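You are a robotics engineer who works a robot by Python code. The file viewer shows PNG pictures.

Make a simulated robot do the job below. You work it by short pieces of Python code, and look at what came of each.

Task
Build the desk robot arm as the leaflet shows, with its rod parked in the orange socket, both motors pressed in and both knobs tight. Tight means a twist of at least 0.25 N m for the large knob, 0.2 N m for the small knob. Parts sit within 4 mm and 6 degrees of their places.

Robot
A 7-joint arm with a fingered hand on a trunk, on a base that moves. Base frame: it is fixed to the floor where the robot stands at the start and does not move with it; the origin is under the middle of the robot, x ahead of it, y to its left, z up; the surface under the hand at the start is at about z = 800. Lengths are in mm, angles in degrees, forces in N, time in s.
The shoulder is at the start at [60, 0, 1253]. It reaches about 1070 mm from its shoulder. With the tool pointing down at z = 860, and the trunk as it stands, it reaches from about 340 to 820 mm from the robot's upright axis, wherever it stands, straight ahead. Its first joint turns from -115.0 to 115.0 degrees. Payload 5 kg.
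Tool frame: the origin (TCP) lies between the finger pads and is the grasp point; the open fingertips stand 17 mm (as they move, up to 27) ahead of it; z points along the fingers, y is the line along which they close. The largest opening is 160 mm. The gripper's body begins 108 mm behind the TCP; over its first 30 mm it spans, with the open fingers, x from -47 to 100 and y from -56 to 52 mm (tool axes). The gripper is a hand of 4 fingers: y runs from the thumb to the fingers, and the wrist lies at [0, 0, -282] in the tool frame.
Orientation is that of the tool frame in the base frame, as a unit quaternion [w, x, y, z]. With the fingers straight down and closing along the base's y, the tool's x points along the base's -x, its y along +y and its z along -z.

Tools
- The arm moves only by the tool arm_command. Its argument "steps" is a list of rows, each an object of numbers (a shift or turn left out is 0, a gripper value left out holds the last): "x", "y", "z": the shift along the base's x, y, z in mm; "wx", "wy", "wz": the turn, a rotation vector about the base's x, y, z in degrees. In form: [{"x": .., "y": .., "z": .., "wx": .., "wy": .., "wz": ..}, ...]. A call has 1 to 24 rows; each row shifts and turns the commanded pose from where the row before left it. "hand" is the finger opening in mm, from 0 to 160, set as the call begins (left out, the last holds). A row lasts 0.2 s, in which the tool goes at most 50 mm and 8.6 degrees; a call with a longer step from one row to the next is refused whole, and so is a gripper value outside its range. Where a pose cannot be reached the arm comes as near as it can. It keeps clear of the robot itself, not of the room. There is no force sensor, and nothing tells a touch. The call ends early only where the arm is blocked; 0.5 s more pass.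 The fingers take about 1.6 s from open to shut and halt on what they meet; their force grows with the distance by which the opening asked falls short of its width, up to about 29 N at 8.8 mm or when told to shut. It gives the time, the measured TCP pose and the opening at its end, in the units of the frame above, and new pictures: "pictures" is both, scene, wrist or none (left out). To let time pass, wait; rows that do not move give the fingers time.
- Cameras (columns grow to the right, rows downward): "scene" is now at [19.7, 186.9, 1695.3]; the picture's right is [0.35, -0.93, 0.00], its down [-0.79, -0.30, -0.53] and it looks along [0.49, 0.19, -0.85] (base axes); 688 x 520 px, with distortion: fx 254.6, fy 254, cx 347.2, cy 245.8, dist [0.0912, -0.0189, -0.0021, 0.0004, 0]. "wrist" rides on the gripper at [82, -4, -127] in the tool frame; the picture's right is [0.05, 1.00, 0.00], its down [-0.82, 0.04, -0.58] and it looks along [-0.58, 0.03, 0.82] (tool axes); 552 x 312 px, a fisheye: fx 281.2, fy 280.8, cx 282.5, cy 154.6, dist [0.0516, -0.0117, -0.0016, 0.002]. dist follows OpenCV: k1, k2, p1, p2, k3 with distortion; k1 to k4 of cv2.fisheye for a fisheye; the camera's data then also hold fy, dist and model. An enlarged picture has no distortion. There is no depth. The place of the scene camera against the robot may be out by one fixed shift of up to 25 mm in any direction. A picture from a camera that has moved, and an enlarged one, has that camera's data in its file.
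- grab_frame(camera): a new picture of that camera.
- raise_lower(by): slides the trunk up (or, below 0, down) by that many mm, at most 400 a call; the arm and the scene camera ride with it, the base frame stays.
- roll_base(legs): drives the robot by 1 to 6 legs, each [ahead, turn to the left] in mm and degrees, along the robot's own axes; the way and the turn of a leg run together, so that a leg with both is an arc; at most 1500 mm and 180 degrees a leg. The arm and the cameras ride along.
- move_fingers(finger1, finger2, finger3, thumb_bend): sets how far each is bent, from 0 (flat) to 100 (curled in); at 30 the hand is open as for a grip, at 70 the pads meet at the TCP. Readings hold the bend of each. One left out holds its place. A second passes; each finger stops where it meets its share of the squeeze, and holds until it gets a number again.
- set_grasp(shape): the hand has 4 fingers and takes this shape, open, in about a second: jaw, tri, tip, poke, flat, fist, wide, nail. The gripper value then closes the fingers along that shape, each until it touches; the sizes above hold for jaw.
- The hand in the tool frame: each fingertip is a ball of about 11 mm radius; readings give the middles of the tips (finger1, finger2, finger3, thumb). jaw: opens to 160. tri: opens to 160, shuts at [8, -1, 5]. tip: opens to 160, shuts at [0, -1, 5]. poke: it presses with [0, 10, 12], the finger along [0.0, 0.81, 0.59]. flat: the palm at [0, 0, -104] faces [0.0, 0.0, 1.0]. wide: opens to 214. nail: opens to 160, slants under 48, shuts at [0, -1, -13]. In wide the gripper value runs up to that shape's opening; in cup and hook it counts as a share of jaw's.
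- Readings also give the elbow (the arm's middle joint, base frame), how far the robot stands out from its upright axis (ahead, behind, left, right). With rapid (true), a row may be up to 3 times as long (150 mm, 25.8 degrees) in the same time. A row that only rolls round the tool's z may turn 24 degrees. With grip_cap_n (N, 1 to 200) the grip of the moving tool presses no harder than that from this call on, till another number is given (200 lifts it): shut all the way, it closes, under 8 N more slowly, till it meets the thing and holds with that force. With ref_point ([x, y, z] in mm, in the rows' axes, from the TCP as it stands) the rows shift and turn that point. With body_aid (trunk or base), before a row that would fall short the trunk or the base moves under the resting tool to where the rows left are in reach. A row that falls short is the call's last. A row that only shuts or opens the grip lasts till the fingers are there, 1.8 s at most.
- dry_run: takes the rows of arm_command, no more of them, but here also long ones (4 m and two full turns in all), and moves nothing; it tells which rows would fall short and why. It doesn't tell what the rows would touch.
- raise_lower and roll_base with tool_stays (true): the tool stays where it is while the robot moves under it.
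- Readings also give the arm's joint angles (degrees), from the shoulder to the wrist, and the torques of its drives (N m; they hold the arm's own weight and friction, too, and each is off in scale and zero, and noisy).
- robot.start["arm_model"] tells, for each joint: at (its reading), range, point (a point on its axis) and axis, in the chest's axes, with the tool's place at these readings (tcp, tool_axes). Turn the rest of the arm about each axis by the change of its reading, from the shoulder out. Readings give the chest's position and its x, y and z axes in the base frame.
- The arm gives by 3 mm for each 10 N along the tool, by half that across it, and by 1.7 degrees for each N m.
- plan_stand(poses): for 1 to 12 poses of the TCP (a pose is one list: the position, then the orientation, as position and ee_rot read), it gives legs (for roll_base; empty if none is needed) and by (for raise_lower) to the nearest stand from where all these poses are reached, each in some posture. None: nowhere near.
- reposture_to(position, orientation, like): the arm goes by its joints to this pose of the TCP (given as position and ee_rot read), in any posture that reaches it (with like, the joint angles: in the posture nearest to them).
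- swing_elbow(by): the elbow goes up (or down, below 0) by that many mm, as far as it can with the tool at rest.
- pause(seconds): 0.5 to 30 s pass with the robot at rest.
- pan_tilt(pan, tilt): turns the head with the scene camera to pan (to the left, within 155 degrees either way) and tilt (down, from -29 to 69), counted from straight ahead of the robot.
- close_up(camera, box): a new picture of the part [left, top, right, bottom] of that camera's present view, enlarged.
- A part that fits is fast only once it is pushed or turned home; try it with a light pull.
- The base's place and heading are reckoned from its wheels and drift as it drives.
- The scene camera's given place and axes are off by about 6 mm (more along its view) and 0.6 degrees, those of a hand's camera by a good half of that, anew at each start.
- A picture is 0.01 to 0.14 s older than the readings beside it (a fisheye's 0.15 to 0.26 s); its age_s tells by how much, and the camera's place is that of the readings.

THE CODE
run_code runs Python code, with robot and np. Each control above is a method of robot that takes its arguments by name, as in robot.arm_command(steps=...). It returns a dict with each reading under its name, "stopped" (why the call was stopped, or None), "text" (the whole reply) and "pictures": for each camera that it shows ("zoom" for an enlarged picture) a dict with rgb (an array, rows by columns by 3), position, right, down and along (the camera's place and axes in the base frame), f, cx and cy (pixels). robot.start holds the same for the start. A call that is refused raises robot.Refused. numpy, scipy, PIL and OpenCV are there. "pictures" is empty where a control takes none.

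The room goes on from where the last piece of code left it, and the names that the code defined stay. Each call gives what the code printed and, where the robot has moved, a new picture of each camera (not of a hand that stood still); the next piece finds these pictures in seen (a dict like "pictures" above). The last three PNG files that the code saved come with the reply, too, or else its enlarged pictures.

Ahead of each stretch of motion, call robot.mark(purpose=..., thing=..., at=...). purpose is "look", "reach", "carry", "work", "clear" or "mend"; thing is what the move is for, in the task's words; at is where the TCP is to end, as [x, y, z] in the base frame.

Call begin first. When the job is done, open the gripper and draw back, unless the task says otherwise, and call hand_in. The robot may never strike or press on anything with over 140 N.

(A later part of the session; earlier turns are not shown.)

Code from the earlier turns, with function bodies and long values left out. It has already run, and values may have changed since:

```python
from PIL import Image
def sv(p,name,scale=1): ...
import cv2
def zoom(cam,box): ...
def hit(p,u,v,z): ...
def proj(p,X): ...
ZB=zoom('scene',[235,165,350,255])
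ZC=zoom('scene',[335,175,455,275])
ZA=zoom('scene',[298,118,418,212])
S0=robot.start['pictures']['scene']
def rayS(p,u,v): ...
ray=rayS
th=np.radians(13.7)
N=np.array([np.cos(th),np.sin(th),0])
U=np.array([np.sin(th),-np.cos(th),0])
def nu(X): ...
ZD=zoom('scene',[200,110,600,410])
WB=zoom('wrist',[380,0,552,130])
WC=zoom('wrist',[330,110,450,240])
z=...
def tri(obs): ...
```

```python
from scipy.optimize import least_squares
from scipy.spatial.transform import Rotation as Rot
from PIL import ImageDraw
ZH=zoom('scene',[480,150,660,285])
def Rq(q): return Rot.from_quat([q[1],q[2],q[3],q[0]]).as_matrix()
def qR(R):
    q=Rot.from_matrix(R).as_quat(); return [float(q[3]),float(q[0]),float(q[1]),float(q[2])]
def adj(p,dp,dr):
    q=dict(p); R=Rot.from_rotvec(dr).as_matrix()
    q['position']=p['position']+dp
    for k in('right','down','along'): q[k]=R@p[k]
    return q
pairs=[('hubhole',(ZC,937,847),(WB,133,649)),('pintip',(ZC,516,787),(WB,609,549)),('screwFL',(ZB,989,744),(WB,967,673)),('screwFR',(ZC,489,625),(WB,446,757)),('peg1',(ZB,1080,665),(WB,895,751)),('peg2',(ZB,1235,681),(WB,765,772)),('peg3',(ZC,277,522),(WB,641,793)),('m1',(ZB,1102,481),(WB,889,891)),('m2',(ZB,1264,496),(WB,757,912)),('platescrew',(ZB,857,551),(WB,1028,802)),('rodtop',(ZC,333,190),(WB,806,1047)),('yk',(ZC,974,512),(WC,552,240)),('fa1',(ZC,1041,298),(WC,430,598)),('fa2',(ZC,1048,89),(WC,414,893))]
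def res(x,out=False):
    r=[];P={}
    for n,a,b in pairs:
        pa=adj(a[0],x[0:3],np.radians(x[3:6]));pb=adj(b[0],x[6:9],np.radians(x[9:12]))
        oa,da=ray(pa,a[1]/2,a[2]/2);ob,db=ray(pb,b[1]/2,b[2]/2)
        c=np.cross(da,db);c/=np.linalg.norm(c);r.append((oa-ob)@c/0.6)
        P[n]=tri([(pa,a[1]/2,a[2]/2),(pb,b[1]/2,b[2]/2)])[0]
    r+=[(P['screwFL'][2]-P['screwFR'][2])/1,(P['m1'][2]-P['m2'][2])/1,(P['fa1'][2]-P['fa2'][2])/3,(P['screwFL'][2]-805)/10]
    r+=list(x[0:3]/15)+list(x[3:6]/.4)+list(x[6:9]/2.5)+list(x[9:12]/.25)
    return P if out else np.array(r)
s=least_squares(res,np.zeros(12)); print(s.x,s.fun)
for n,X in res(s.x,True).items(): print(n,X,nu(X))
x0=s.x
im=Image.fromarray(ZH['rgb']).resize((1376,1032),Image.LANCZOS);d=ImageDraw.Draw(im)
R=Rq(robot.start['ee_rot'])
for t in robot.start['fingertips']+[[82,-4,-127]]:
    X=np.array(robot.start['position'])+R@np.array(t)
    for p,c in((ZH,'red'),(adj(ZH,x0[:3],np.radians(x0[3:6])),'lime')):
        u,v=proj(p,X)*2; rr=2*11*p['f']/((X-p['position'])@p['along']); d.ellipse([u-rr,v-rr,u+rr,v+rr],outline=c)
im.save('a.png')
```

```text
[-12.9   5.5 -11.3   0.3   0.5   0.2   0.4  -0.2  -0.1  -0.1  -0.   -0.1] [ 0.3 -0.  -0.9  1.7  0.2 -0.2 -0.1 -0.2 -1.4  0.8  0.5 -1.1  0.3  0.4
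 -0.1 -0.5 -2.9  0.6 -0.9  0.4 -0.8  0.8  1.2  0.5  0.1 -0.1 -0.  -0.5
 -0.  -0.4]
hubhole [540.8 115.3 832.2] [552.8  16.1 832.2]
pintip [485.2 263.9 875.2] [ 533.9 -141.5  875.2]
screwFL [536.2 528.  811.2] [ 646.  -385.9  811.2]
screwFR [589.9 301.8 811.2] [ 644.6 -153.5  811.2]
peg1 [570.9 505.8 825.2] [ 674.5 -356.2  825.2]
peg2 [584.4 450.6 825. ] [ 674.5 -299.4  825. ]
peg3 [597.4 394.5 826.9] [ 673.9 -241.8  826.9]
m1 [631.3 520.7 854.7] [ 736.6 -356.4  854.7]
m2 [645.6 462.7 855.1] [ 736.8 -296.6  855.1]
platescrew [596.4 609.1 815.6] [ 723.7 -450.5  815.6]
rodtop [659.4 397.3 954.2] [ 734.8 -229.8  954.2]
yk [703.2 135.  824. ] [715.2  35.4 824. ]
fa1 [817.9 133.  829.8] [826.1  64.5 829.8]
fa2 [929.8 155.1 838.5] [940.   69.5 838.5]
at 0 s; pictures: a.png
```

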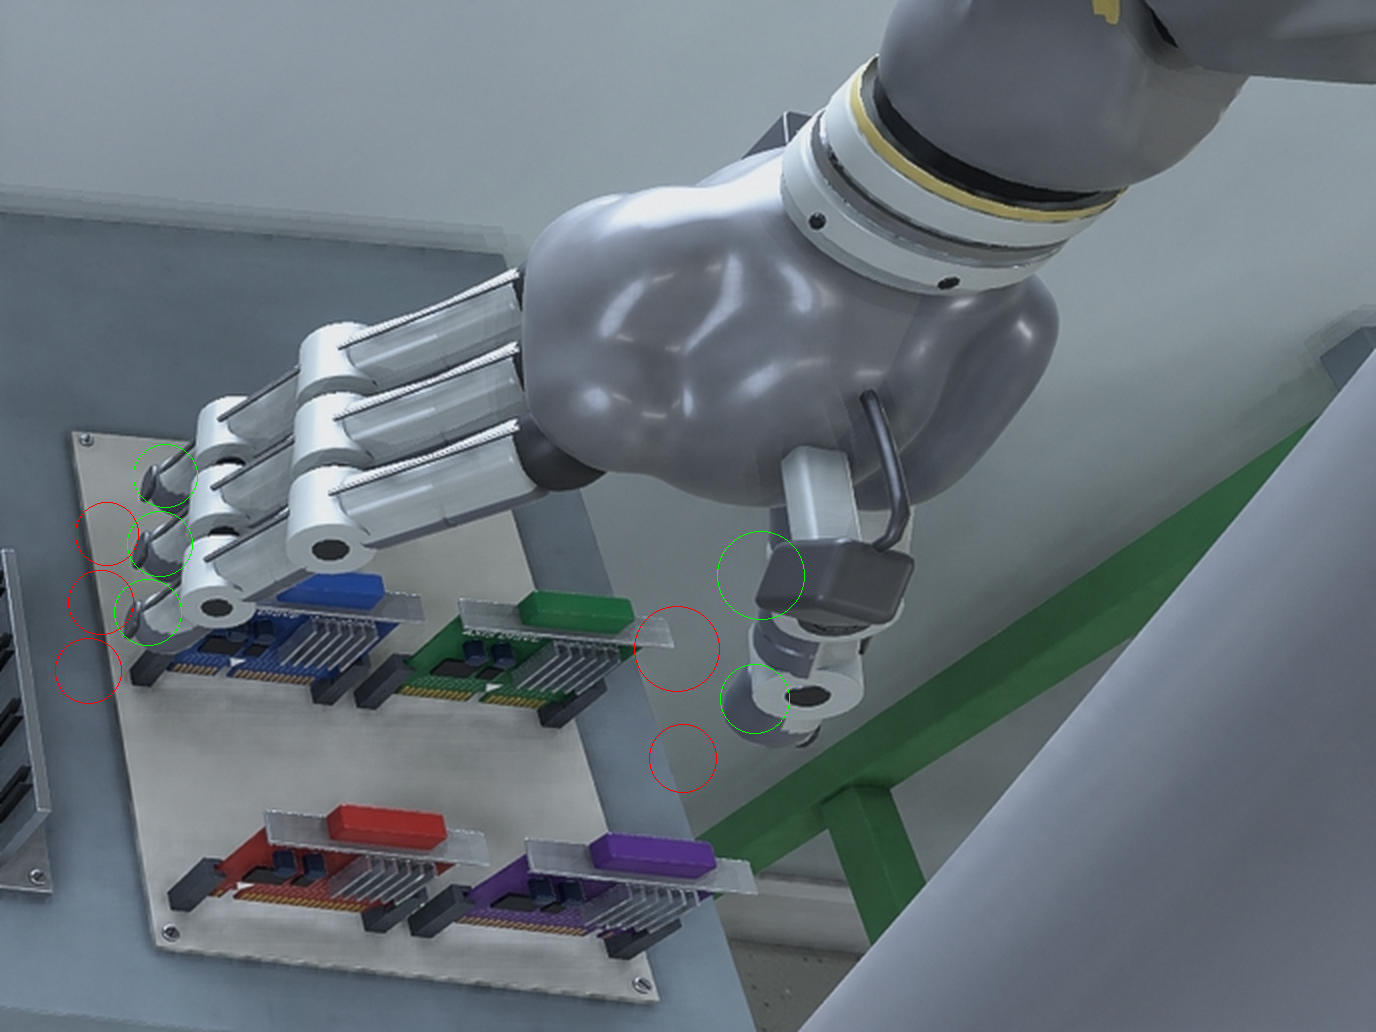

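```python
R=Rq(robot.start['ee_rot']); tipsX=[np.array(robot.start['position'])+R@np.array(t) for t in robot.start['fingertips']]
tuv=[(157,622),(168,553),(173,484),(757,708)]
def res2(x):
    r=list(res(x)); p=adj(ZH,x[:3],np.radians(x[3:6]))
    for X,uv in zip(tipsX,tuv): r+=list((proj(p,X)*2-np.array(uv))/4)
    return np.array(r)
s=least_squares(res2,x0); x0=s.x; print(x0,s.fun)
for n,X in res(x0,True).items(): print(n,X,nu(X))
def SC(p): return adj(p,x0[:3],np.radians(x0[3:6]))
print()
for n,(u,v,z) in dict(FL=(230,254,800),FR=(578,292,800),BL=(268,162,800),legL=(284,307,0),legR=(472,332,0)).items():
    X=hit(SC(S0),u,v,z); print(n,X,nu(X))
for n,(u,v,z) in dict(plateFL=(138,886,810),plateFR=(775,955,810),plateBR=(880,545,810),plateBL=(292,487,810),post=(360,575,810),sock=(698,875,810),cradle=(678,610,810),col=(528,350,800),red=(440,152,828)).items():
    X=hit(SC(ZB),u/2,v/2,z); print(n,X,nu(X))
for n,(u,v) in dict(leafBL=(118,888),leafBR=(1162,982)).items():
    X=hit(SC(ZA),u/2,v/2,800); print(n,X,nu(X))
for z in(1000,1050,1100):
  for n,(u,v) in dict(leafTL=(100,75),leafTR=(1295,157)).items():
    X=hit(SC(ZA),u/2,v/2,z); print(n,nu(X))
def Rdown(yaw):
    # tool pointing down; yaw 0 = start orientation (camera toward -x)
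    return Rot.from_euler('z',yaw,degrees=True).as_matrix()@np.diag([-1.,1,-1])
def xy(n,u,z): return N*n+U*u+np.array([0,0,z])
poses=[list(map(float,xy(*p)))+qR(Rdown(13.7)) for p in [(900,-665,820),(883,67,820),(545,-60,820),(580,-480,1050),(700,-635,950)]]
print(robot.plan_stand(poses=poses)['text'])
```

```text
[-15.1  11.1  -5.8   0.3   0.5   0.2   1.8   1.3   0.8  -0.1  -0.1  -0.1] [ 0.4  0.3 -1.   1.7  0.1 -0.2 -0.1 -0.3 -1.4  0.7  0.7 -1.1  0.3  0.4
 -0.  -0.5 -3.   0.4 -1.   0.7 -0.4  0.6  1.3  0.5  0.7  0.5  0.3 -0.3
 -0.2 -0.2 -0.3 -0.3 -0.1 -0.1 -0.   0.3  0.2 -0.3]
hubhole [543.4 118.9 829.6] [556.1  13.2 829.6]
pintip [487.2 269.  872.8] [ 537.1 -145.9  872.8]
screwFL [538.5 535.2 808.6] [ 649.9 -392.4  808.6]
screwFR [592.8 307.  808.6] [ 648.7 -157.9  808.6]
peg1 [573.5 512.9 822.8] [ 678.7 -362.5  822.8]
peg2 [587.1 457.2 822.5] [ 678.7 -305.1  822.5]
peg3 [600.3 400.6 824.4] [ 678.1 -247.   824.4]
m1 [634.3 527.9 852.5] [ 741.3 -362.6  852.5]
m2 [648.8 469.4 853. ] [ 741.5 -302.3  853. ]
platescrew [599.1 616.9 813.2] [ 728.1 -457.5  813.2]
rodtop [662.9 403.6 952.8] [ 739.6 -235.1  952.8]
yk [707.  138.7 821.7] [719.7  32.7 821.7]
fa1 [822.4 136.7 827.8] [831.4  62.  827.8]
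fa2 [935.  159.  836.8] [946.   67.  836.8]

FL [311.2 820.6 800. ] [ 496.7 -723.5  800. ]
FR [ 617.9 -419.1  800. ] [501.1 553.5 800. ]
BL [833.8 950.5 800. ] [1035.2 -726.   800. ]
legL [364.1 805.5   0. ] [ 544.5 -696.3    0. ]
legR [ 650. -380.    0.] [541.5 523.1   0. ]
plateFL [374.2 792.3 810. ] [ 551.2 -681.1  810. ]
plateFR [428.7 567.5 810. ] [ 550.9 -449.8  810. ]
plateBR [607.2 611.6 810. ] [ 734.8 -450.4  810. ]
plateBL [552.7 837.5 810. ] [ 735.4 -682.8  810. ]
post [524.3 790.5 810. ] [ 696.6 -643.8  810. ]
sock [448.8 608.  810. ] [ 580.1 -484.4  810. ]
cradle [552.1 669.5 810. ] [ 694.9 -519.7  810. ]
col [655.  792.9 800. ] [ 824.1 -615.3  800. ]
red [717.8 861.2 828. ] [ 901.4 -666.7  828. ]
leafBL [680.7 662.2 800. ] [ 818.2 -482.1  800. ]
leafBR [783.  249.3 800. ] [819.7 -56.8 800. ]
leafTL [1062.1 -512.3 1000. ]
leafTR [1064.5  -44.3 1000. ]
leafTL [ 988.8 -489.1 1050. ]
leafTR [ 991.1  -55.  1050. ]
leafTL [ 915.5 -465.8 1100. ]
leafTR [ 917.6  -65.7 1100. ]
legs: [[0.0, 59.0], [437.3, 0.0], [0.0, -59.0]]
by: -100.0
at 0 s; pictures: scene, wrist
```

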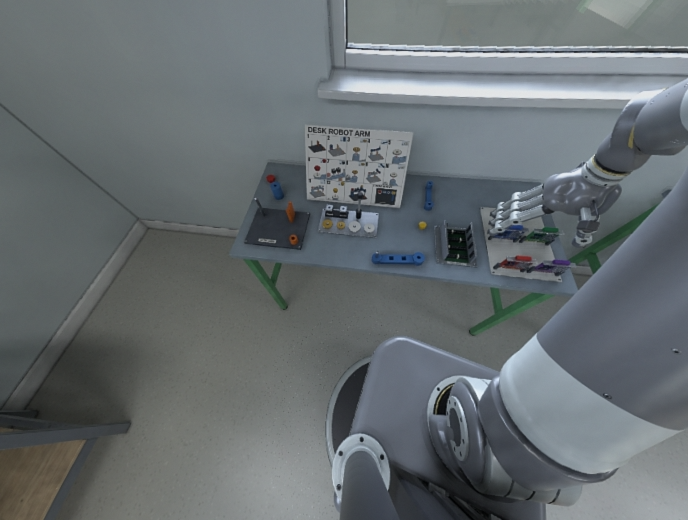

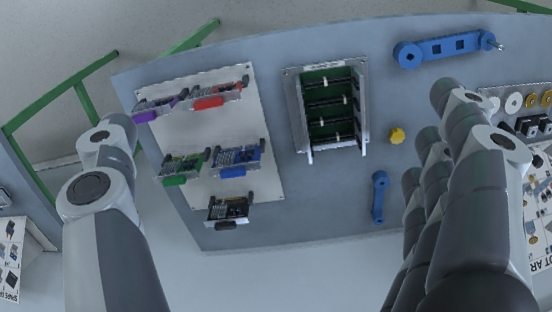

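```python
goal=xy(207,-300,0); cur=np.array([1.9,2.7,0]); dv=goal-cur
b=np.degrees(np.arctan2(dv[1],dv[0])); L=np.hypot(dv[0],dv[1])
legs=[[0,round(b+0.1,1)],[round(L,1),0],[0,round(13.7-b,1)]]; print(legs)
robot.mark(purpose='reach',thing='stand in front of the desk robot arm parts',at=[float(v) for v in xy(207+520,-300+97,1143)])
r=robot.roll_base(legs=[[float(a),float(b_)] for a,b_ in legs]); print(r['text'])
```

```text
[[0, np.float64(69.3)], [np.float64(361.3), 0], [0, np.float64(-55.5)]]
time_s: 7.8
position: [663.6, 349.5, 1144.9]
ee_rot: [0.001, -0.111, 0.994, -0.001]
opening: 160.0
shape: jaw
bend: [30.0, 30.0, 30.0, 30.0]
fingertips: [[29.8, 90.4, 6.7], [0.4, 89.8, 6.5], [-29.2, 89.8, 5.9], [-0.5, -92.2, 4.0]]
joint angles: [-15.6, 15.3, -31.4, 111.9, -8.0, 64.8, -128.1]
joint torques: [-0.52, -15.87, -1.03, -8.67, -0.03, -0.09, 0.04]
elbow: [319.0, 392.1, 1619.5]
trunk travel left (down, up): [-862.0, 128.0]
robot x, y, heading: [134.4, 328.9, 12.8]
stands out: [587.0, 302.0, 345.0, 345.0]
chest position: [133.2, 330.2, 1253.6]
chest axes: [[0.9756, 0.2197, -0.0001], [-0.2197, 0.9756, -0.0002], [0.0, 0.0002, 1.0]]
head pan, tilt: [20.8, 58.1]
at 8 s; pictures: scene, wrist
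```

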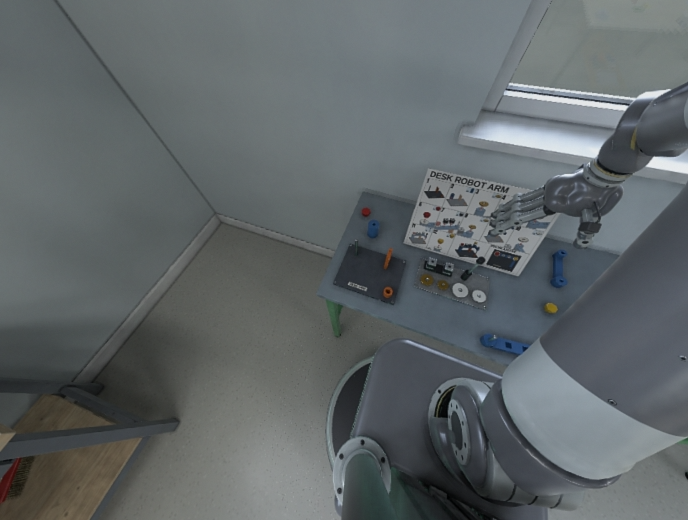

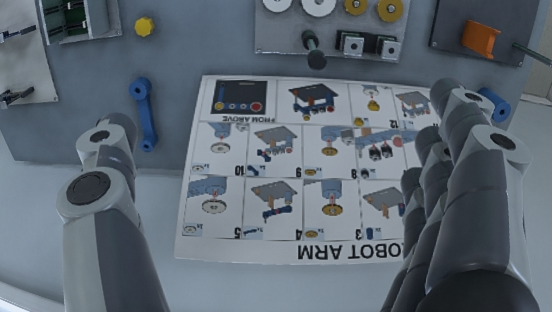

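```python
ST=r
PIC={}
def snap(name,cam,box,save=None,scale=2):
    rr=robot.close_up(camera=cam,box=[float(b) for b in box]); p=rr['pictures']['zoom']; p['cam']=cam
    p['st']={k:v for k,v in ST.items() if k not in('pictures','text')}
    PIC[name]=p
    if save: sv(p,save,scale)
    return p
rr=robot.close_up(camera='scene',box=[320,195,435,310]); print(rr.keys(), rr['text'])
snap('s1a','scene',[318,222,433,308],'a.png')
snap('s1b','scene',[395,240,510,326],'b.png')
snap('s1c','scene',[330,190,445,276],'c.png')
np.set_printoptions(precision=4); print({k:v for k,v in seen['wrist'].items() if k!='rgb'}) if 'wrist' in seen else None
np.set_printoptions(precision=1)
```

```text
dict_keys(['stopped', 'text', '4.50 times; it has an f, cx and cy of its own', 'pictures']) 4.50 times; it has an f, cx and cy of its own
{'position': array([ 584.6,  329.7, 1272.1]), 'right': array([-0.2696,  0.9629,  0.0004]), 'down': array([0.786 , 0.2199, 0.5778]), 'along': array([ 0.5563,  0.1561, -0.8162]), 'f': 281.2, 'cx': 282.5, 'cy': 154.6, 'fy': 280.8, 'dist': array([ 0.0516, -0.0117, -0.0016,  0.002 ]), 'model': 'fisheye', 'age_s': 0.184}
at 8 s; pictures: a.png, b.png, c.png
```

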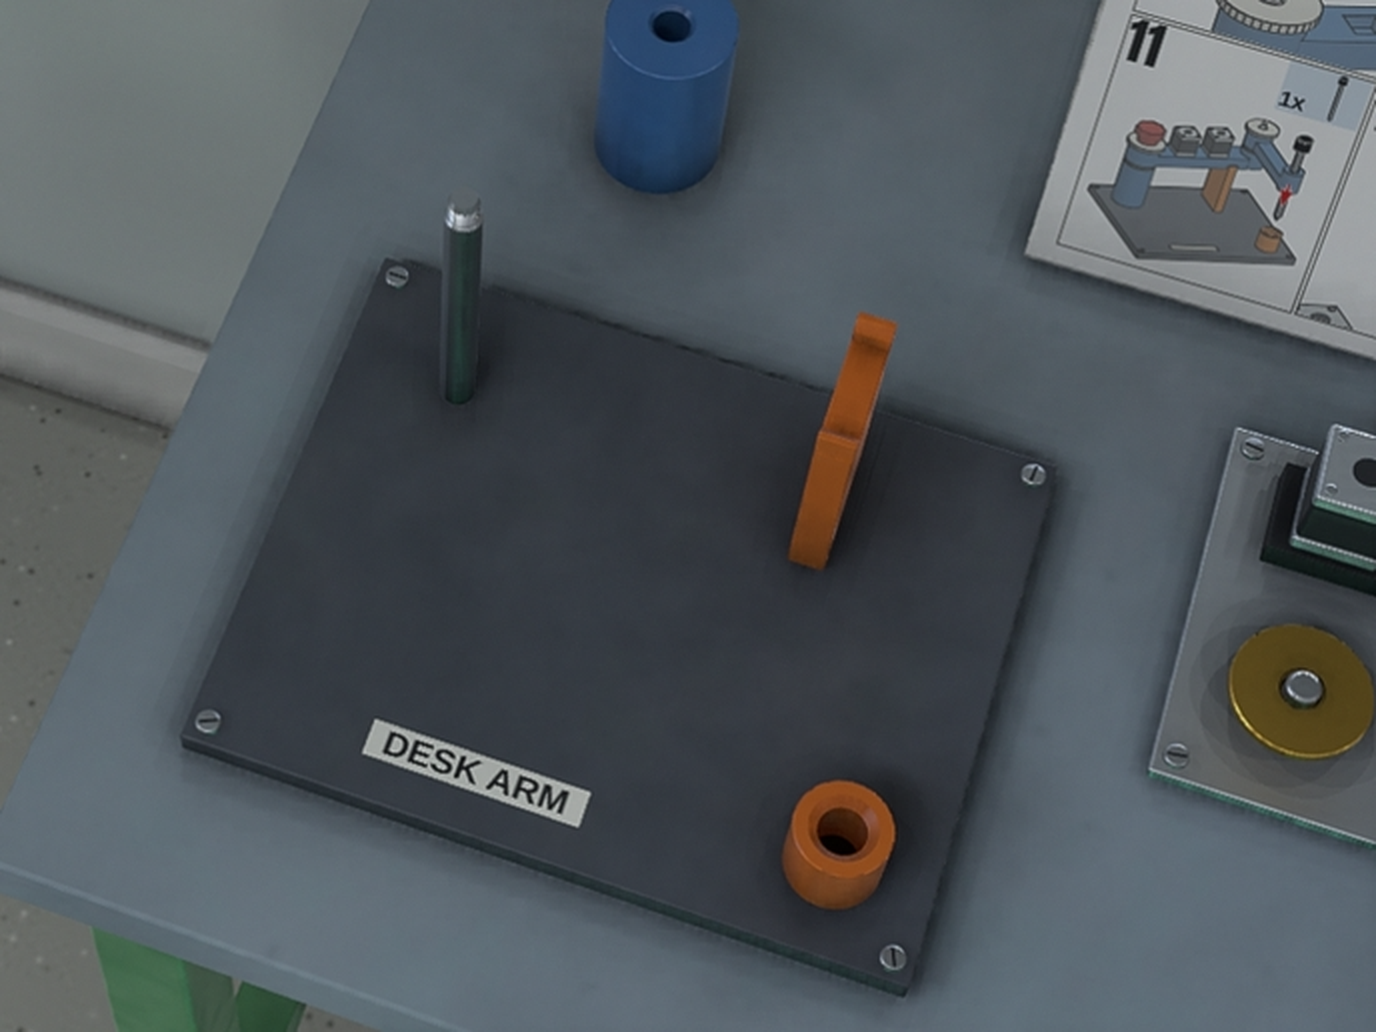

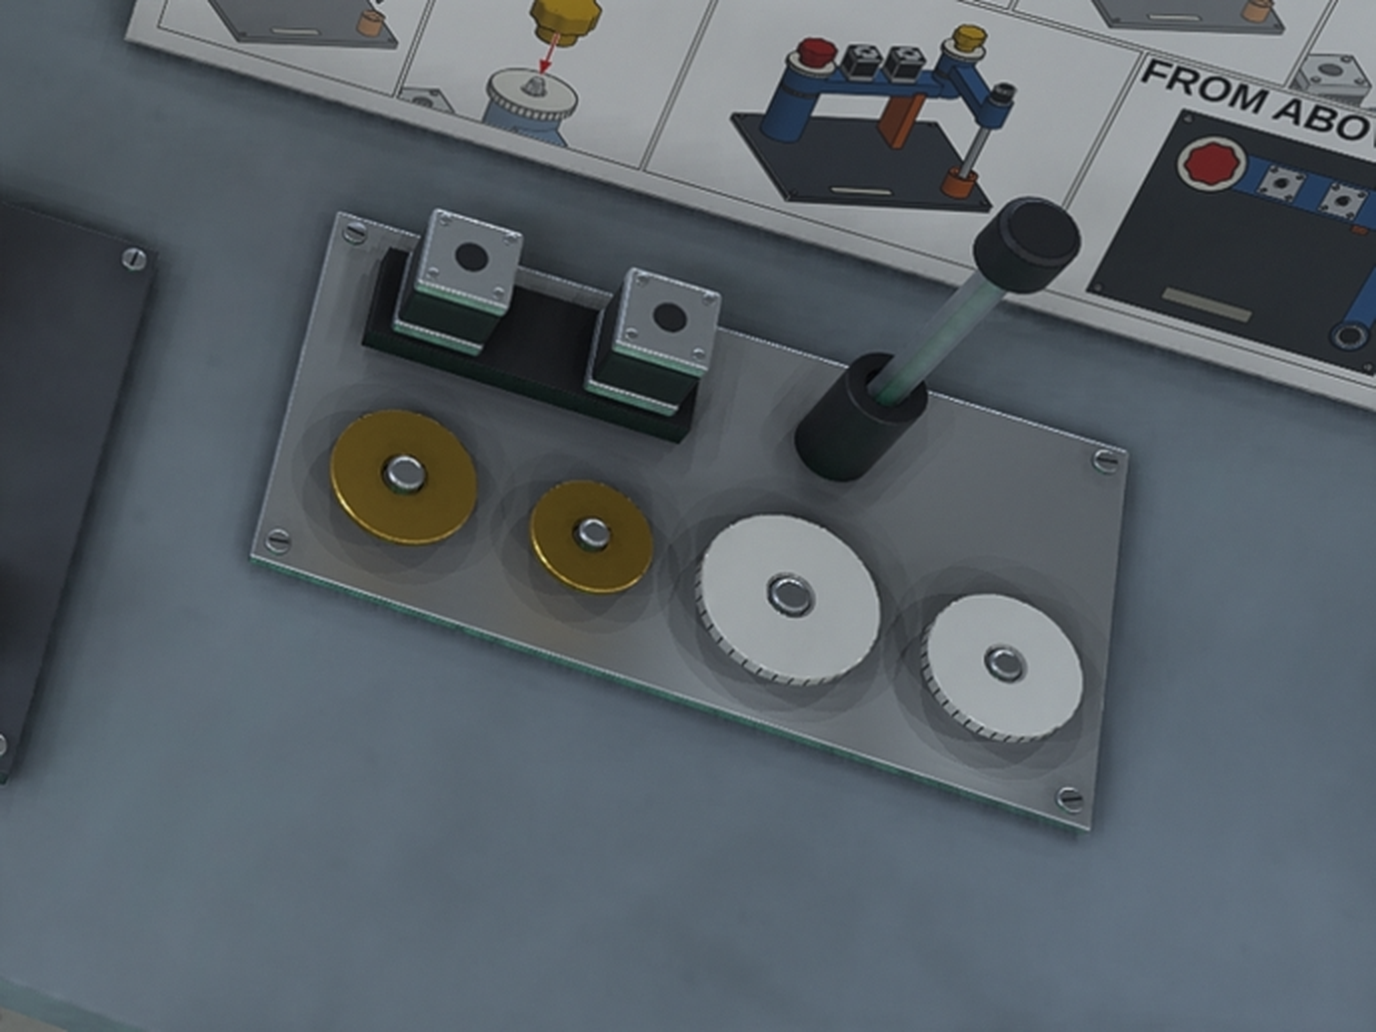

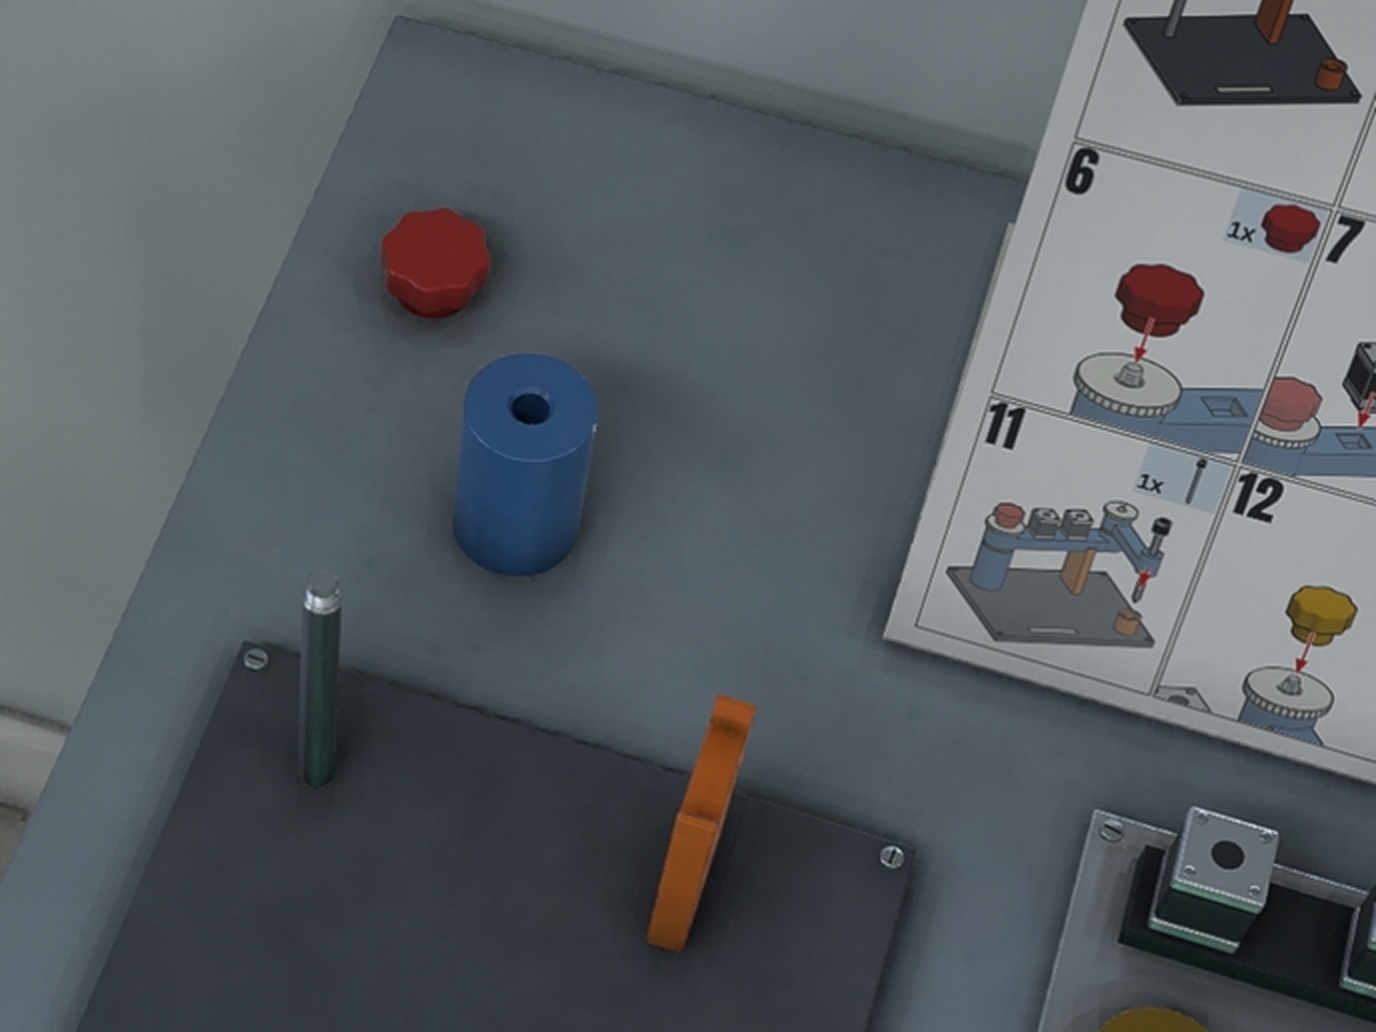

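```python
snap('w1a','wrist',[325,0,417,70],'a.png')
snap('w1b','wrist',[425,0,552,125],'b.png')
snap('w1c','wrist',[250,0,342,75],'c.png')
snap('w1d','wrist',[100,70,192,162])
snap('w1e','wrist',[100,0,192,60])
snap('s1d','scene',[500,240,615,326])
snap('s1e','scene',[465,300,580,386])
for k,p in PIC.items(): print(k,p['rgb'].shape,p['f'],p['cx'],p['cy'],p['position'],p['along'])
```

```text
s1a (516, 688, 3) 1531.1 176.3 142.8 [ 111.2  518.  1695.3] [ 0.4  0.3 -0.8]
s1b (516, 688, 3) 1538.2 -275.0 34.6 [ 111.2  518.  1695.3] [ 0.4  0.3 -0.8]
s1c (516, 688, 3) 1531.1 105.6 334.2 [ 111.2  518.  1695.3] [ 0.4  0.3 -0.8]
w1a (552, 552, 3) 1344.4 -210.4 923.9 [ 584.6  329.7 1272.1] [ 0.6  0.2 -0.8]
w1b (552, 552, 3) 555.8 -305.4 553.8 [ 584.6  329.7 1272.1] [ 0.6  0.2 -0.8]
w1c (552, 552, 3) 1521.6 193.5 962.4 [ 584.6  329.7 1272.1] [ 0.6  0.2 -0.8]
w1d (552, 552, 3) 1277.7 975.3 483.0 [ 584.6  329.7 1272.1] [ 0.6  0.2 -0.8]
w1e (552, 552, 3) 1138.7 942.5 880.2 [ 584.6  329.7 1272.1] [ 0.6  0.2 -0.8]
s1d (516, 688, 3) 1575.0 -885.7 33.9 [ 111.2  518.  1695.3] [ 0.4  0.3 -0.8]
s1e (516, 688, 3) 1564.6 -679.5 -317.7 [ 111.2  518.  1695.3] [ 0.4  0.3 -0.8]
at 8 s; pictures: a.png, b.png, c.png
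```

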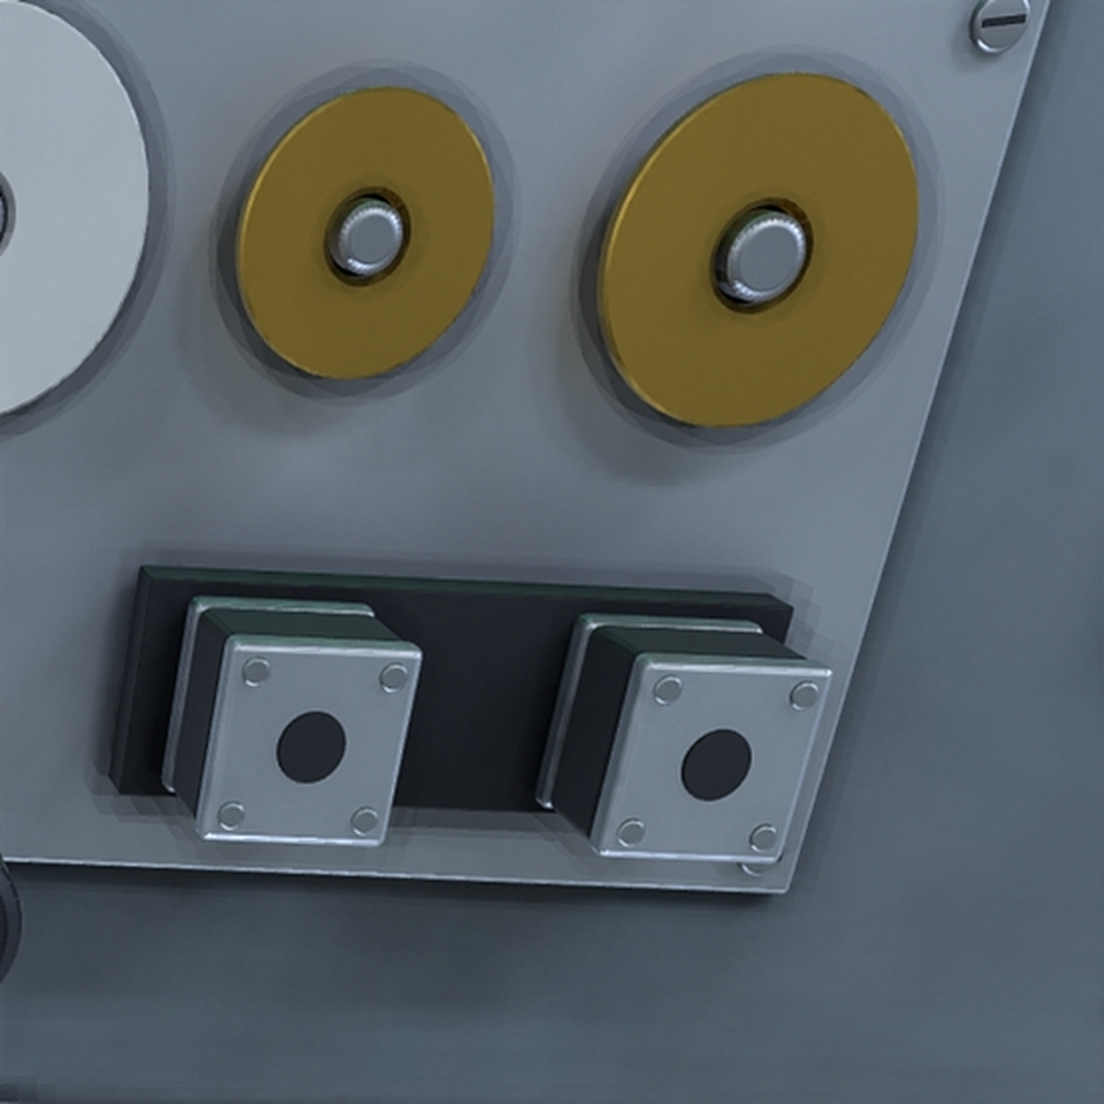

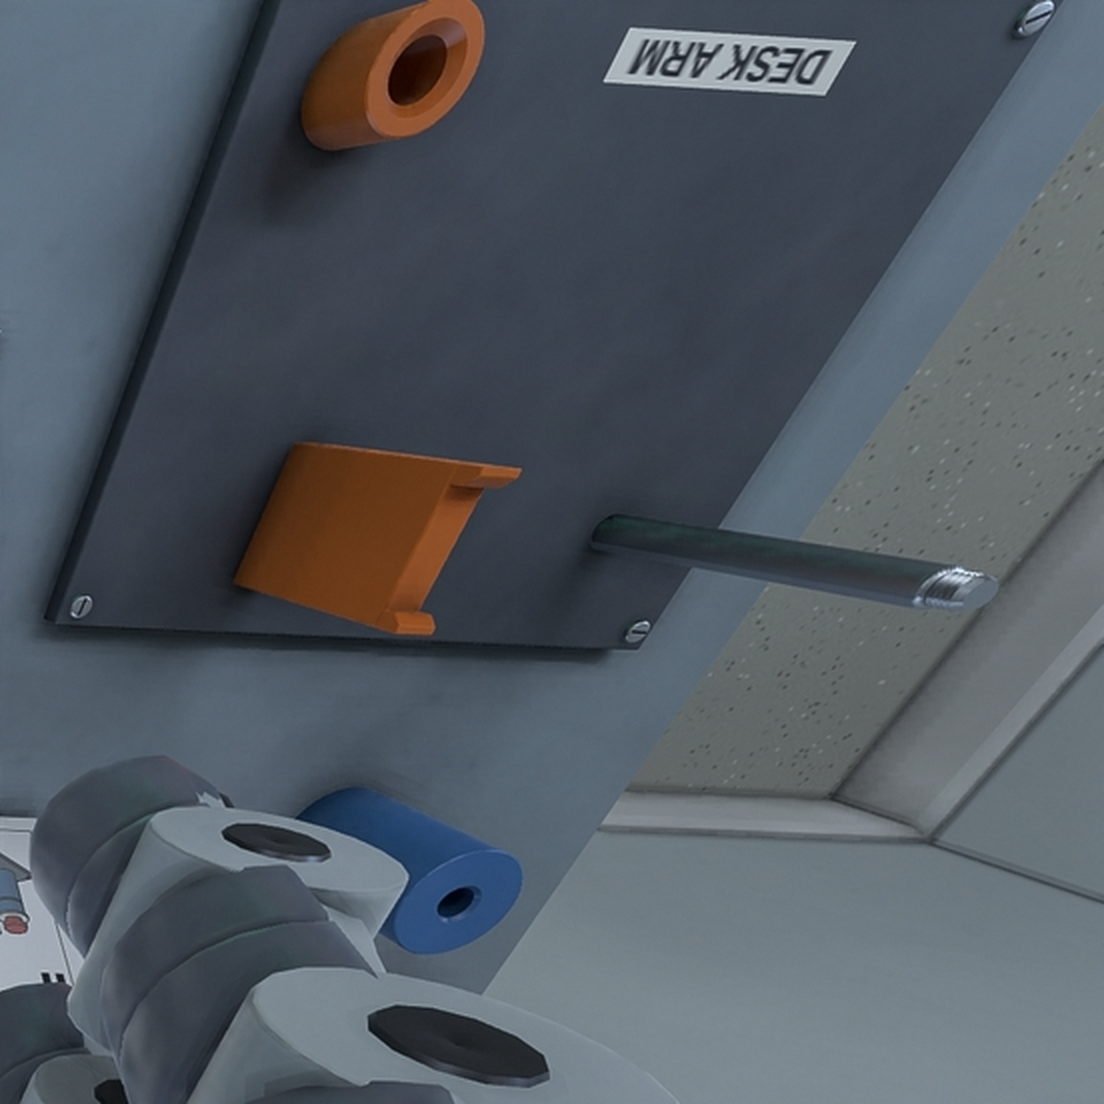

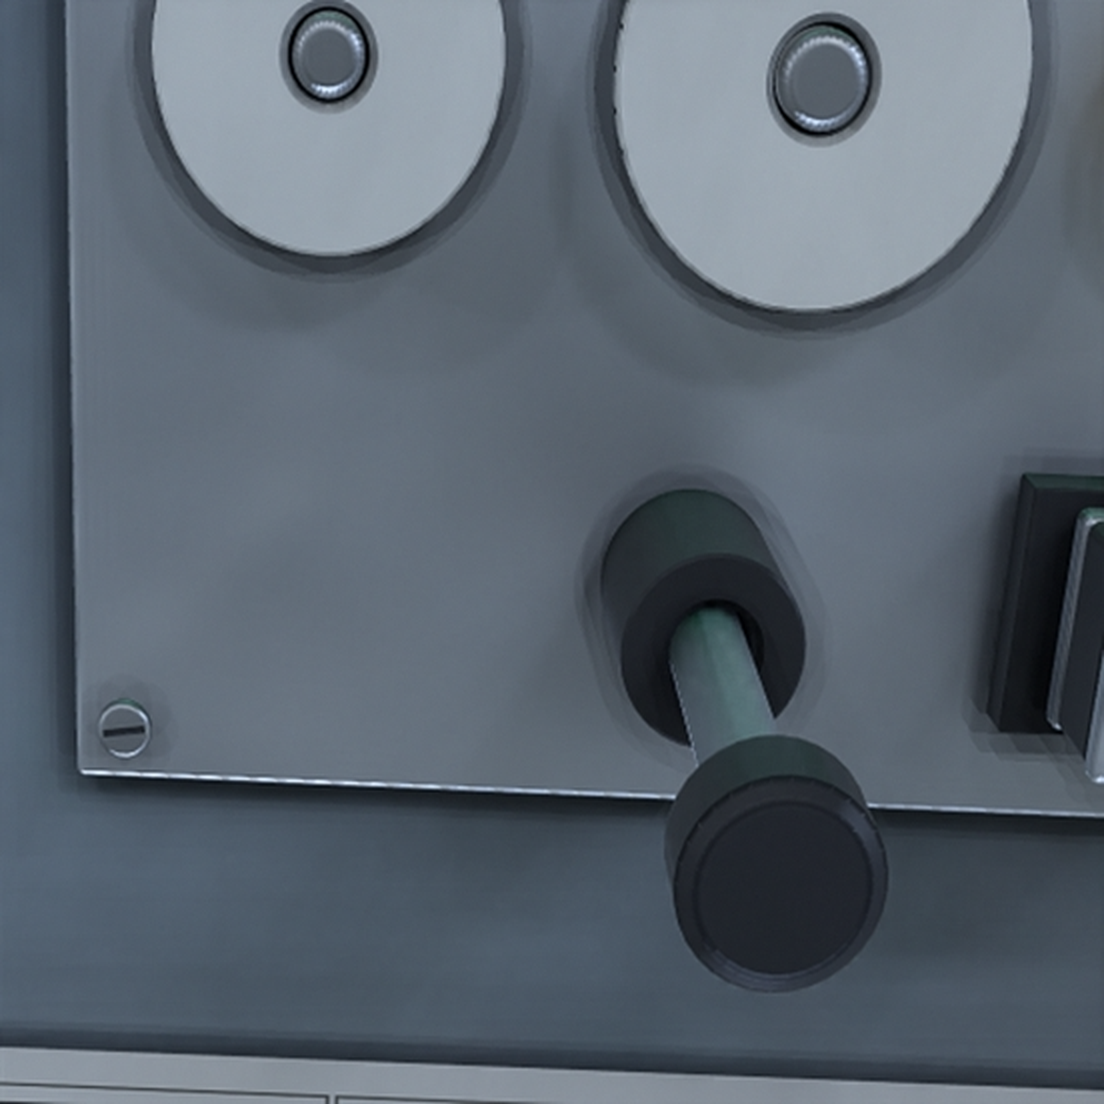

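```python
for n,p,c in(('ZB',ZB,'scene'),('ZC',ZC,'scene'),('ZH',ZH,'scene'),('WB',WB,'wrist'),('WC',WC,'wrist')):
    p['cam']=c; p['st']={k:v for k,v in robot.start.items() if k not in('pictures','text')}; PIC[n]=p
OBS=[]
def ob(pic,**kw):
    for n,(u,v) in kw.items():
        OBS[:]=[o for o in OBS if not(o[0]==pic and o[1]==n)]
        OBS.append((pic,n,(u-.5)/2,(v-.5)/2))
ob('ZB',tFL=(989,744),tBL=(1044,502),peg1=(1080,665),peg2=(1235,681),m1=(1102,481),m2=(1264,496),pBR=(857,551),pFR=(755,936),pFL=(155,871),pBL=(300,497),colh=(489,235),post=(266,370),sock=(686,834))
ob('ZC',hub=(937,847),pin=(516,787),tFR=(489,625),tBR=(509,401),peg2=(134,509),peg3=(277,522),peg4=(430,538),m2=(161,344),rod=(333,190),yk=(974,512),fa1=(1041,298),fa2=(1048,89))
ob('WB',hub=(133,649),pin=(609,549),tFL=(967,673),tFR=(446,757),peg1=(895,751),peg2=(765,772),peg3=(641,793),m1=(889,891),m2=(757,912),pBR=(1028,802),rod=(806,1047))
ob('WC',yk=(552,240),fa1=(430,598),fa2=(414,893))
ob('s1a',pBL=(397,276),pBR=(1033,474),pFL=(208,720),pFR=(893,957),tBL=(1253,447),tFL=(1177,754),peg1=(1304,686),post=(464,203),sock=(842,830),colh=(671,23))
ob('s1b',pBR=(134,258),tBL=(354,232),tFL=(278,540),tBR=(1106,460),tFR=(1071,798),peg1=(405,471),peg2=(593,532),peg3=(791,594),peg4=(1006,662),m1=(471,257),m2=(670,317),rod=(1040,232))
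ob('s1c',colh=(530,406),post=(323,582),pBL=(256,658),pBR=(892,856),tBL=(1112,830),m1=(1227,855))
ob('w1a',tFL=(1003,21),peg1=(765,257),peg2=(371,239),m1=(716,765),m2=(311,747))
ob('w1b',pBR=(81,606),pBL=(639,632),pFL=(1038,17),post=(976,591),colh=(458,902),sock=(425,66))
ob('w1c',tBR=(124,731),peg3=(824,79),peg4=(329,56),rod=(782,887))
CAL=dict(s=np.zeros(6),w=np.zeros(6),o=np.zeros(3),pp={})
PT={}
def posekey(p): return (p['cam'],)+tuple(p['position'].round(1))
def cam(p,C=None):
    C=C or CAL
    A=np.stack([p['right'],p['down'],p['along']],1); uu,_,vv=np.linalg.svd(A); A=uu@vv
    x=C['s'] if p['cam']=='scene' else C['w']
    pos=p['position']+A@x[:3]; A=A@Rot.from_rotvec(np.radians(x[3:])).as_matrix()
    e=C['pp'].get(posekey(p))
    if e is not None:
        Re=Rot.from_rotvec(np.radians(e[3:])).as_matrix()
        c=np.array(p['st']['position']) if p['cam']=='wrist' else pos
        pos=c+Re@(pos-c)+e[:3]; A=Re@A
    if p['st']['time_s']<0.5:
        Rz=Rot.from_euler('z',C['o'][2],degrees=True).as_matrix(); pos=Rz@pos+np.array([C['o'][0],C['o'][1],0]); A=Rz@A
    q=dict(p); q.update(position=pos,right=A[:,0],down=A[:,1],along=A[:,2]); return q
def BA(verbose=True,sp=.35,sr=.06):
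    from collections import Counter
    cnt=Counter(o[1] for o in OBS); names=[n for n in cnt if len({posekey(PIC[o[0]]) for o in OBS if o[1]==n})>1]
    O=[o for o in OBS if o[1] in names]; pics=sorted({o[0] for o in O}|{'ZH'}); keys=sorted({posekey(PIC[k]) for k in pics})
    for n in names:
        if n not in PT: PT[n]=tri([(cam(PIC[o[0]]),o[2],o[3]) for o in O if o[1]==n])[0]
    xi=np.concatenate([CAL['s'],CAL['w'],CAL['o']]+[CAL['pp'].get(k,np.zeros(6)) for k in keys]+[PT[n] for n in names])
    def un(x):
        C=dict(s=x[:6],w=x[6:12],o=x[12:15],pp={k:x[15+6*i:21+6*i] for i,k in enumerate(keys)})
        return C,x[15+6*len(keys):].reshape(-1,3)
    grp={k:(np.array([names.index(o[1]) for o in O if o[0]==k],int),np.array([o[2:] for o in O if o[0]==k])) for k in pics if k!='ZH'}
    def f(x):
        C,P=un(x); r=[]
        for k,(ii,uv) in grp.items():
            c=cam(PIC[k],C); r.append(((proj(c,P[ii])-uv)/0.7).ravel())
        c=cam(PIC['ZH'],dict(C,o=np.zeros(3)))
        for X,uv in zip(tipsX,tuv): r.append((proj(c,X)*2-np.array(uv))/5)
        r+=[x[:3]/15,x[3:6]/.5,x[6:9]/2.5,x[9:12]/.3,x[12:14]/15,x[14:15]/1.5]
        for k in keys: r+=[C['pp'][k][:3]/sp,C['pp'][k][3:]/sr]
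        for g in(('pFL','pFR','pBL','pBR'),('tFL','tFR','tBL','tBR'),('m1','m2')):
            zz=np.array([P[names.index(n),2] for n in g]); r.append((zz-zz.mean())/.2)
        return np.concatenate(r)
    s=least_squares(f,xi,loss='soft_l1',f_scale=2.,x_scale='jac')
    C,P=un(s.x); CAL.update(C); PT.update(zip(names,P))
    cov=np.linalg.inv(s.jac.T@s.jac); sd=np.sqrt(np.diag(cov))
    if verbose:
        np.set_printoptions(precision=2)
        print('cost',s.cost,'n',len(s.fun)-len(xi)); print('s',C['s'],'w',C['w'],'+-',sd[6:12],'o',C['o'])
        for k in keys: print(k[0],np.array(k[1:]),C['pp'][k])
        for o in O:
            e=proj(cam(PIC[o[0]]),PT[o[1]])-np.array(o[2:])
            if np.hypot(*e)>1.8: print('  resid',o[0],o[1],e*2)
        np.set_printoptions(precision=1)
        for i,n in enumerate(names): print(n,PT[n],nu(PT[n])[:2],'+-',sd[15+6*len(keys)+3*i:][:3])
BA()
```

```text
cost 25.37952575660069 n 113
s [-13.49   6.    -3.47  -0.67  -0.74   0.15] w [ 1.29 -2.33  0.94 -0.13  0.24  0.17] +- [1.68 1.35 2.34 0.15 0.17 0.21] o [ 1.23 -6.42 -0.14]
scene [  19.7  186.9 1695.3] [-0.21 -0.14 -0.05 -0.04  0.07 -0.05]
scene [ 111.2  518.  1695.3] [ 0.16  0.19  0.05  0.06 -0.04  0.05]
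wrist [ 439.1 -100.9 1270.9] [ 0.18  0.17  0.12  0.05  0.   -0.02]
wrist [ 584.6  329.7 1272.1] [-0.16 -0.19 -0.16 -0.03 -0.01  0.02]
tFL [537.4 528.5 812.1] [ 647.3 -386.1] +- [2.3 1.8 5.3]
tBL [648.4 554.7 812.1] [ 761.3 -385.4] +- [2.9 1.9 5.3]
peg1 [572.5 505.7 825.9] [ 676.  -355.8] +- [2.4 1.6 5.2]
peg2 [585.7 450.5 825.5] [ 675.7 -299. ] +- [2.4 1.3 5.2]
m1 [632.7 520.  856.2] [ 737.9 -355.4] +- [2.6 1.6 4.9]
m2 [646.5 461.6 856.2] [ 737.4 -295.3] +- [2.6 1.3 4.9]
pBR [597.6 609.3 817.3] [ 724.9 -450.5] +- [2.7 2.4 5.3]
pFR [430.8 569.7 817.3] [ 553.5 -451.4] +- [2.5 2.2 5.3]
pFL [380.8 782.2 817.2] [ 555.2 -669.7] +- [3.2 4.1 5.3]
pBL [547.3 822.1 817.3] [ 726.4 -669.1] +- [3.1 4.3 5.3]
colh [648.7 780.2 875.4] [ 815.  -604.4] +- [3.3 3.9 4.8]
post [522.  781.1 931. ] [ 692.1 -635.3] +- [2.8 3.9 4.3]
sock [447.  599.4 843. ] [ 576.2 -476.5] +- [2.5 2.4 5. ]
hub [541.3 112.5 832.2] [552.5  18.9] +- [2.5 3.3 5.1]
pin [486.2 262.3 875.1] [ 534.5 -139.7] +- [2.2 2.1 4.6]
tFR [591.3 300.4 812. ] [ 645.6 -151.8] +- [2.4 1.7 5.3]
tBR [702.3 326.8 812.1] [ 759.7 -151.2] +- [3.  1.6 5.3]
peg3 [598.7 393.7 827.1] [ 674.9 -240.7] +- [2.4 1.3 5.1]
peg4 [613.  333.6 826.9] [ 674.5 -178.9] +- [2.4 1.5 5.2]
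rod [661.7 396.  955.2] [ 736.7 -228. ] +- [2.6 1.2 4. ]
yk [703.8 132.1 824.5] [715.   38.3] +- [3.2 3.1 5.2]
fa1 [818.3 129.8 830.3] [825.8  67.7] +- [4.1 3.2 5.2]
fa2 [930.1 151.8 839.2] [939.6  72.8] +- [5.1 3.2 5.2]
at 8 s; pictures: none, as the robot has not moved
```

```python
from scipy.spatial.transform import Slerp
CMD=dict(p=np.array(ST['position'],float),R=Rdown(12.75))
def Rt(yaw,tilt=0,roll=0):
    # yaw relative to the table normal; tilt>0 leans the hand's body toward its camera side; roll about tool x
    return Rdown(13.7+yaw)@Rot.from_euler('y',-tilt,degrees=True).as_matrix()@Rot.from_euler('x',roll,degrees=True).as_matrix()
def rows_for(wps,v=40,w=8,blend=25,start=None,ease=True):
    p0,R0=start or (CMD['p'],CMD['R'])
    P=[np.array(p0,float)];Rs=[R0];V=[]
    for wp in wps:
        P.append(np.array(wp[0],float));Rs.append(wp[1] if len(wp)>1 and wp[1] is not None else Rs[-1]);V.append(wp[2] if len(wp)>2 else v)
    T=[0]
    for i in range(1,len(P)):
        a=np.degrees(np.linalg.norm(Rot.from_matrix(Rs[i]@Rs[i-1].T).as_rotvec()))
        T.append(T[-1]+max(np.linalg.norm(P[i]-P[i-1])/V[i-1],a/w,1e-3))
    n=max(1,int(np.ceil(T[-1]-1e-6))); ts=np.linspace(0,T[-1],n+1)
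    sl=Slerp(T,Rot.from_matrix(np.array(Rs))); Pa=np.array(P)
    ps=np.stack([np.interp(ts,T,Pa[:,k]) for k in range(3)],1); rs=sl(np.clip(ts,0,T[-1]))
    rows=[]
    for i in range(n):
        d=ps[i+1]-ps[i]; rv=np.degrees((rs[i+1]*rs[i].inv()).as_rotvec())
        rows.append(dict(x=float(d[0]),y=float(d[1]),z=float(d[2]),wx=float(rv[0]),wy=float(rv[1]),wz=float(rv[2])))
    return rows,P[-1],Rs[-1]
def show(r):
    R=Rq(r['ee_rot']); e=np.degrees(Rot.from_matrix(R@CMD['R'].T).as_rotvec())
    np.set_printoptions(precision=2)
    print('t',r['time_s'],'stop',r['stopped'],'pos',r['position'],'nu',nu(np.array(r['position']))[:2],'err',np.array(r['position'])-CMD['p'],'rot err',e,'open',r['opening'])
    print('  tips',r['fingertips'],'\n  q',r['joint angles'],'tq',r['joint torques'],'chest z',r['chest position'][2])
    np.set_printoptions(precision=1)
LOG=[]
def send(rows,p,R,hand=None,cap=None,quiet=False,**kw):
    global ST
    for i in range(0,len(rows),24):
        a=dict(steps=rows[i:i+24],**kw)
        if hand is not None and i==0: a['hand']=float(hand)
        if cap is not None and i==0: a['grip_cap_n']=float(cap)
        r=robot.arm_command(**a); ST=r
        if r['stopped']: print('STOPPED',r['text']); break
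    CMD['p']=np.array(p,float);CMD['R']=R; LOG.append((CMD['p'].copy(),R,{k:v for k,v in r.items() if k not in('pictures','text')}))
    if not quiet: show(r)
    return r
def go(wps,hand=None,cap=None,v=40,w=8,quiet=False,**kw):
    rows,p,R=rows_for(wps,v,w); return send(rows,p,R,hand,cap,quiet,**kw)
def grip(hand,cap=None,n=1): return send([dict(x=0.)]*n,CMD['p'],CMD['R'],hand,cap)
def mark(purpose,thing,at): robot.mark(purpose=purpose,thing=thing,at=[round(float(a),1) for a in at])
def dry(wps,start=None):
    rows,p,R=rows_for(wps,150,25); print(robot.dry_run(steps=rows)['text'])
dry([(xy(715,-560,1020),Rt(0)),(xy(815,-604,930),Rt(0)),(xy(815,-604,860),Rt(0))])
mark('reach','blue column',xy(815,-604,862))
ST=robot.set_grasp(shape='tip'); show(ST)
r=go([(xy(705,-560,1020),Rt(0))],hand=70)
```

```text
every row is in reach
fingertips at the last pose, as now bent (base frame): [[598.0, 861.0, 853.0], [627.0, 868.0, 853.0], [656.0, 875.0, 853.0], [670.0, 691.0, 855.0]]
t 8.8 stop None pos [663.6, 349.8, 1144.9] nu [ 727.57 -182.68] err [0.  0.3 0. ] rot err [ 0.01 -0.11 -0.01] open 160.0
  tips [[30.4, 122.2, -12.2], [0.4, 89.8, 6.5], [-30.0, 122.3, -13.2], [-0.2, -92.6, 4.2]] 
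  q [-15.6, 15.3, -31.4, 111.9, -8.0, 64.8, -128.1] tq [-0.02, -15.46, -0.88, -8.85, 0.13, -0.01, -0.02] chest z 1253.6
t 11.4 stop None pos [552.4, 714.4, 1022.0] nu [ 705.88 -563.25] err [0.09 3.36 2.  ] rot err [ 0.01 -0.11 -0.15] open 70.2
  tips [[30.2, 120.3, -12.2], [0.0, 45.1, 5.7], [-30.5, 125.3, -14.8], [-0.2, -48.6, 3.9]] 
  q [-47.3, 30.7, -17.5, 108.8, 0.1, 49.3, -81.2] tq [0.09, -21.15, -0.74, -7.48, 0.17, -0.12, -0.05] chest z 1253.7
at 11 s; pictures: scene, wrist
```

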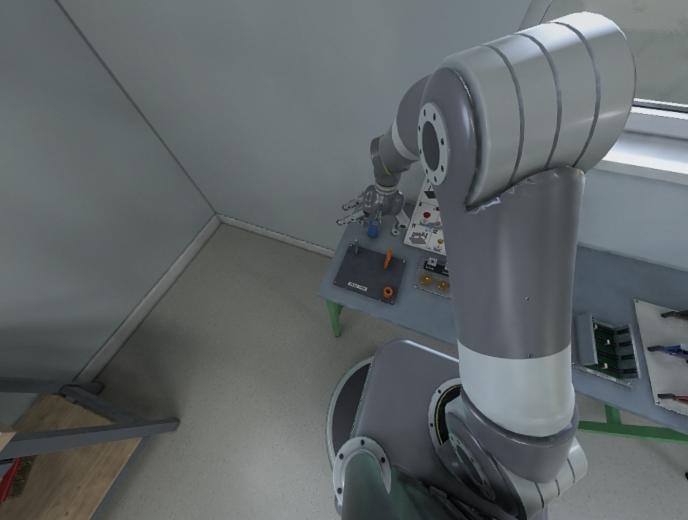

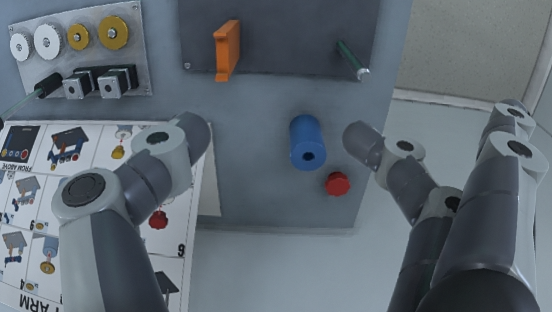

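```python
g=robot.grab_frame(camera='wrist'); print(g.keys(), g['text'])
print(g['pictures']['wrist']['position'], np.array(ST['position'])+Rq(ST['ee_rot'])@np.array([82,-4,-127]))
print(np.array(robot.start['pictures']['wrist']['position'])-(np.array(robot.start['position'])+Rq(robot.start['ee_rot'])@np.array([82,-4,-127])))
snap('w2a','wrist',[300,15,392,107],'a.png')
snap('w2b','wrist',[275,108,367,200],'b.png')
snap('w2c','wrist',[170,5,262,97],'c.png')
snap('w2d','wrist',[55,5,160,110])
snap('w2e','wrist',[0,10,100,110])
snap('s2a','scene',[318,180,433,266])
print(PIC['w2a']['position'])
```

```text
dict_keys(['stopped', 'text', 'taken', 'pictures']) taken
[ 472.9  690.3 1148.6] [ 473.4  691.3 1148.8]
[ 1.  -0.3  1.1]
[ 472.9  690.3 1148.6]
at 11 s; pictures: a.png, b.png, c.png
```

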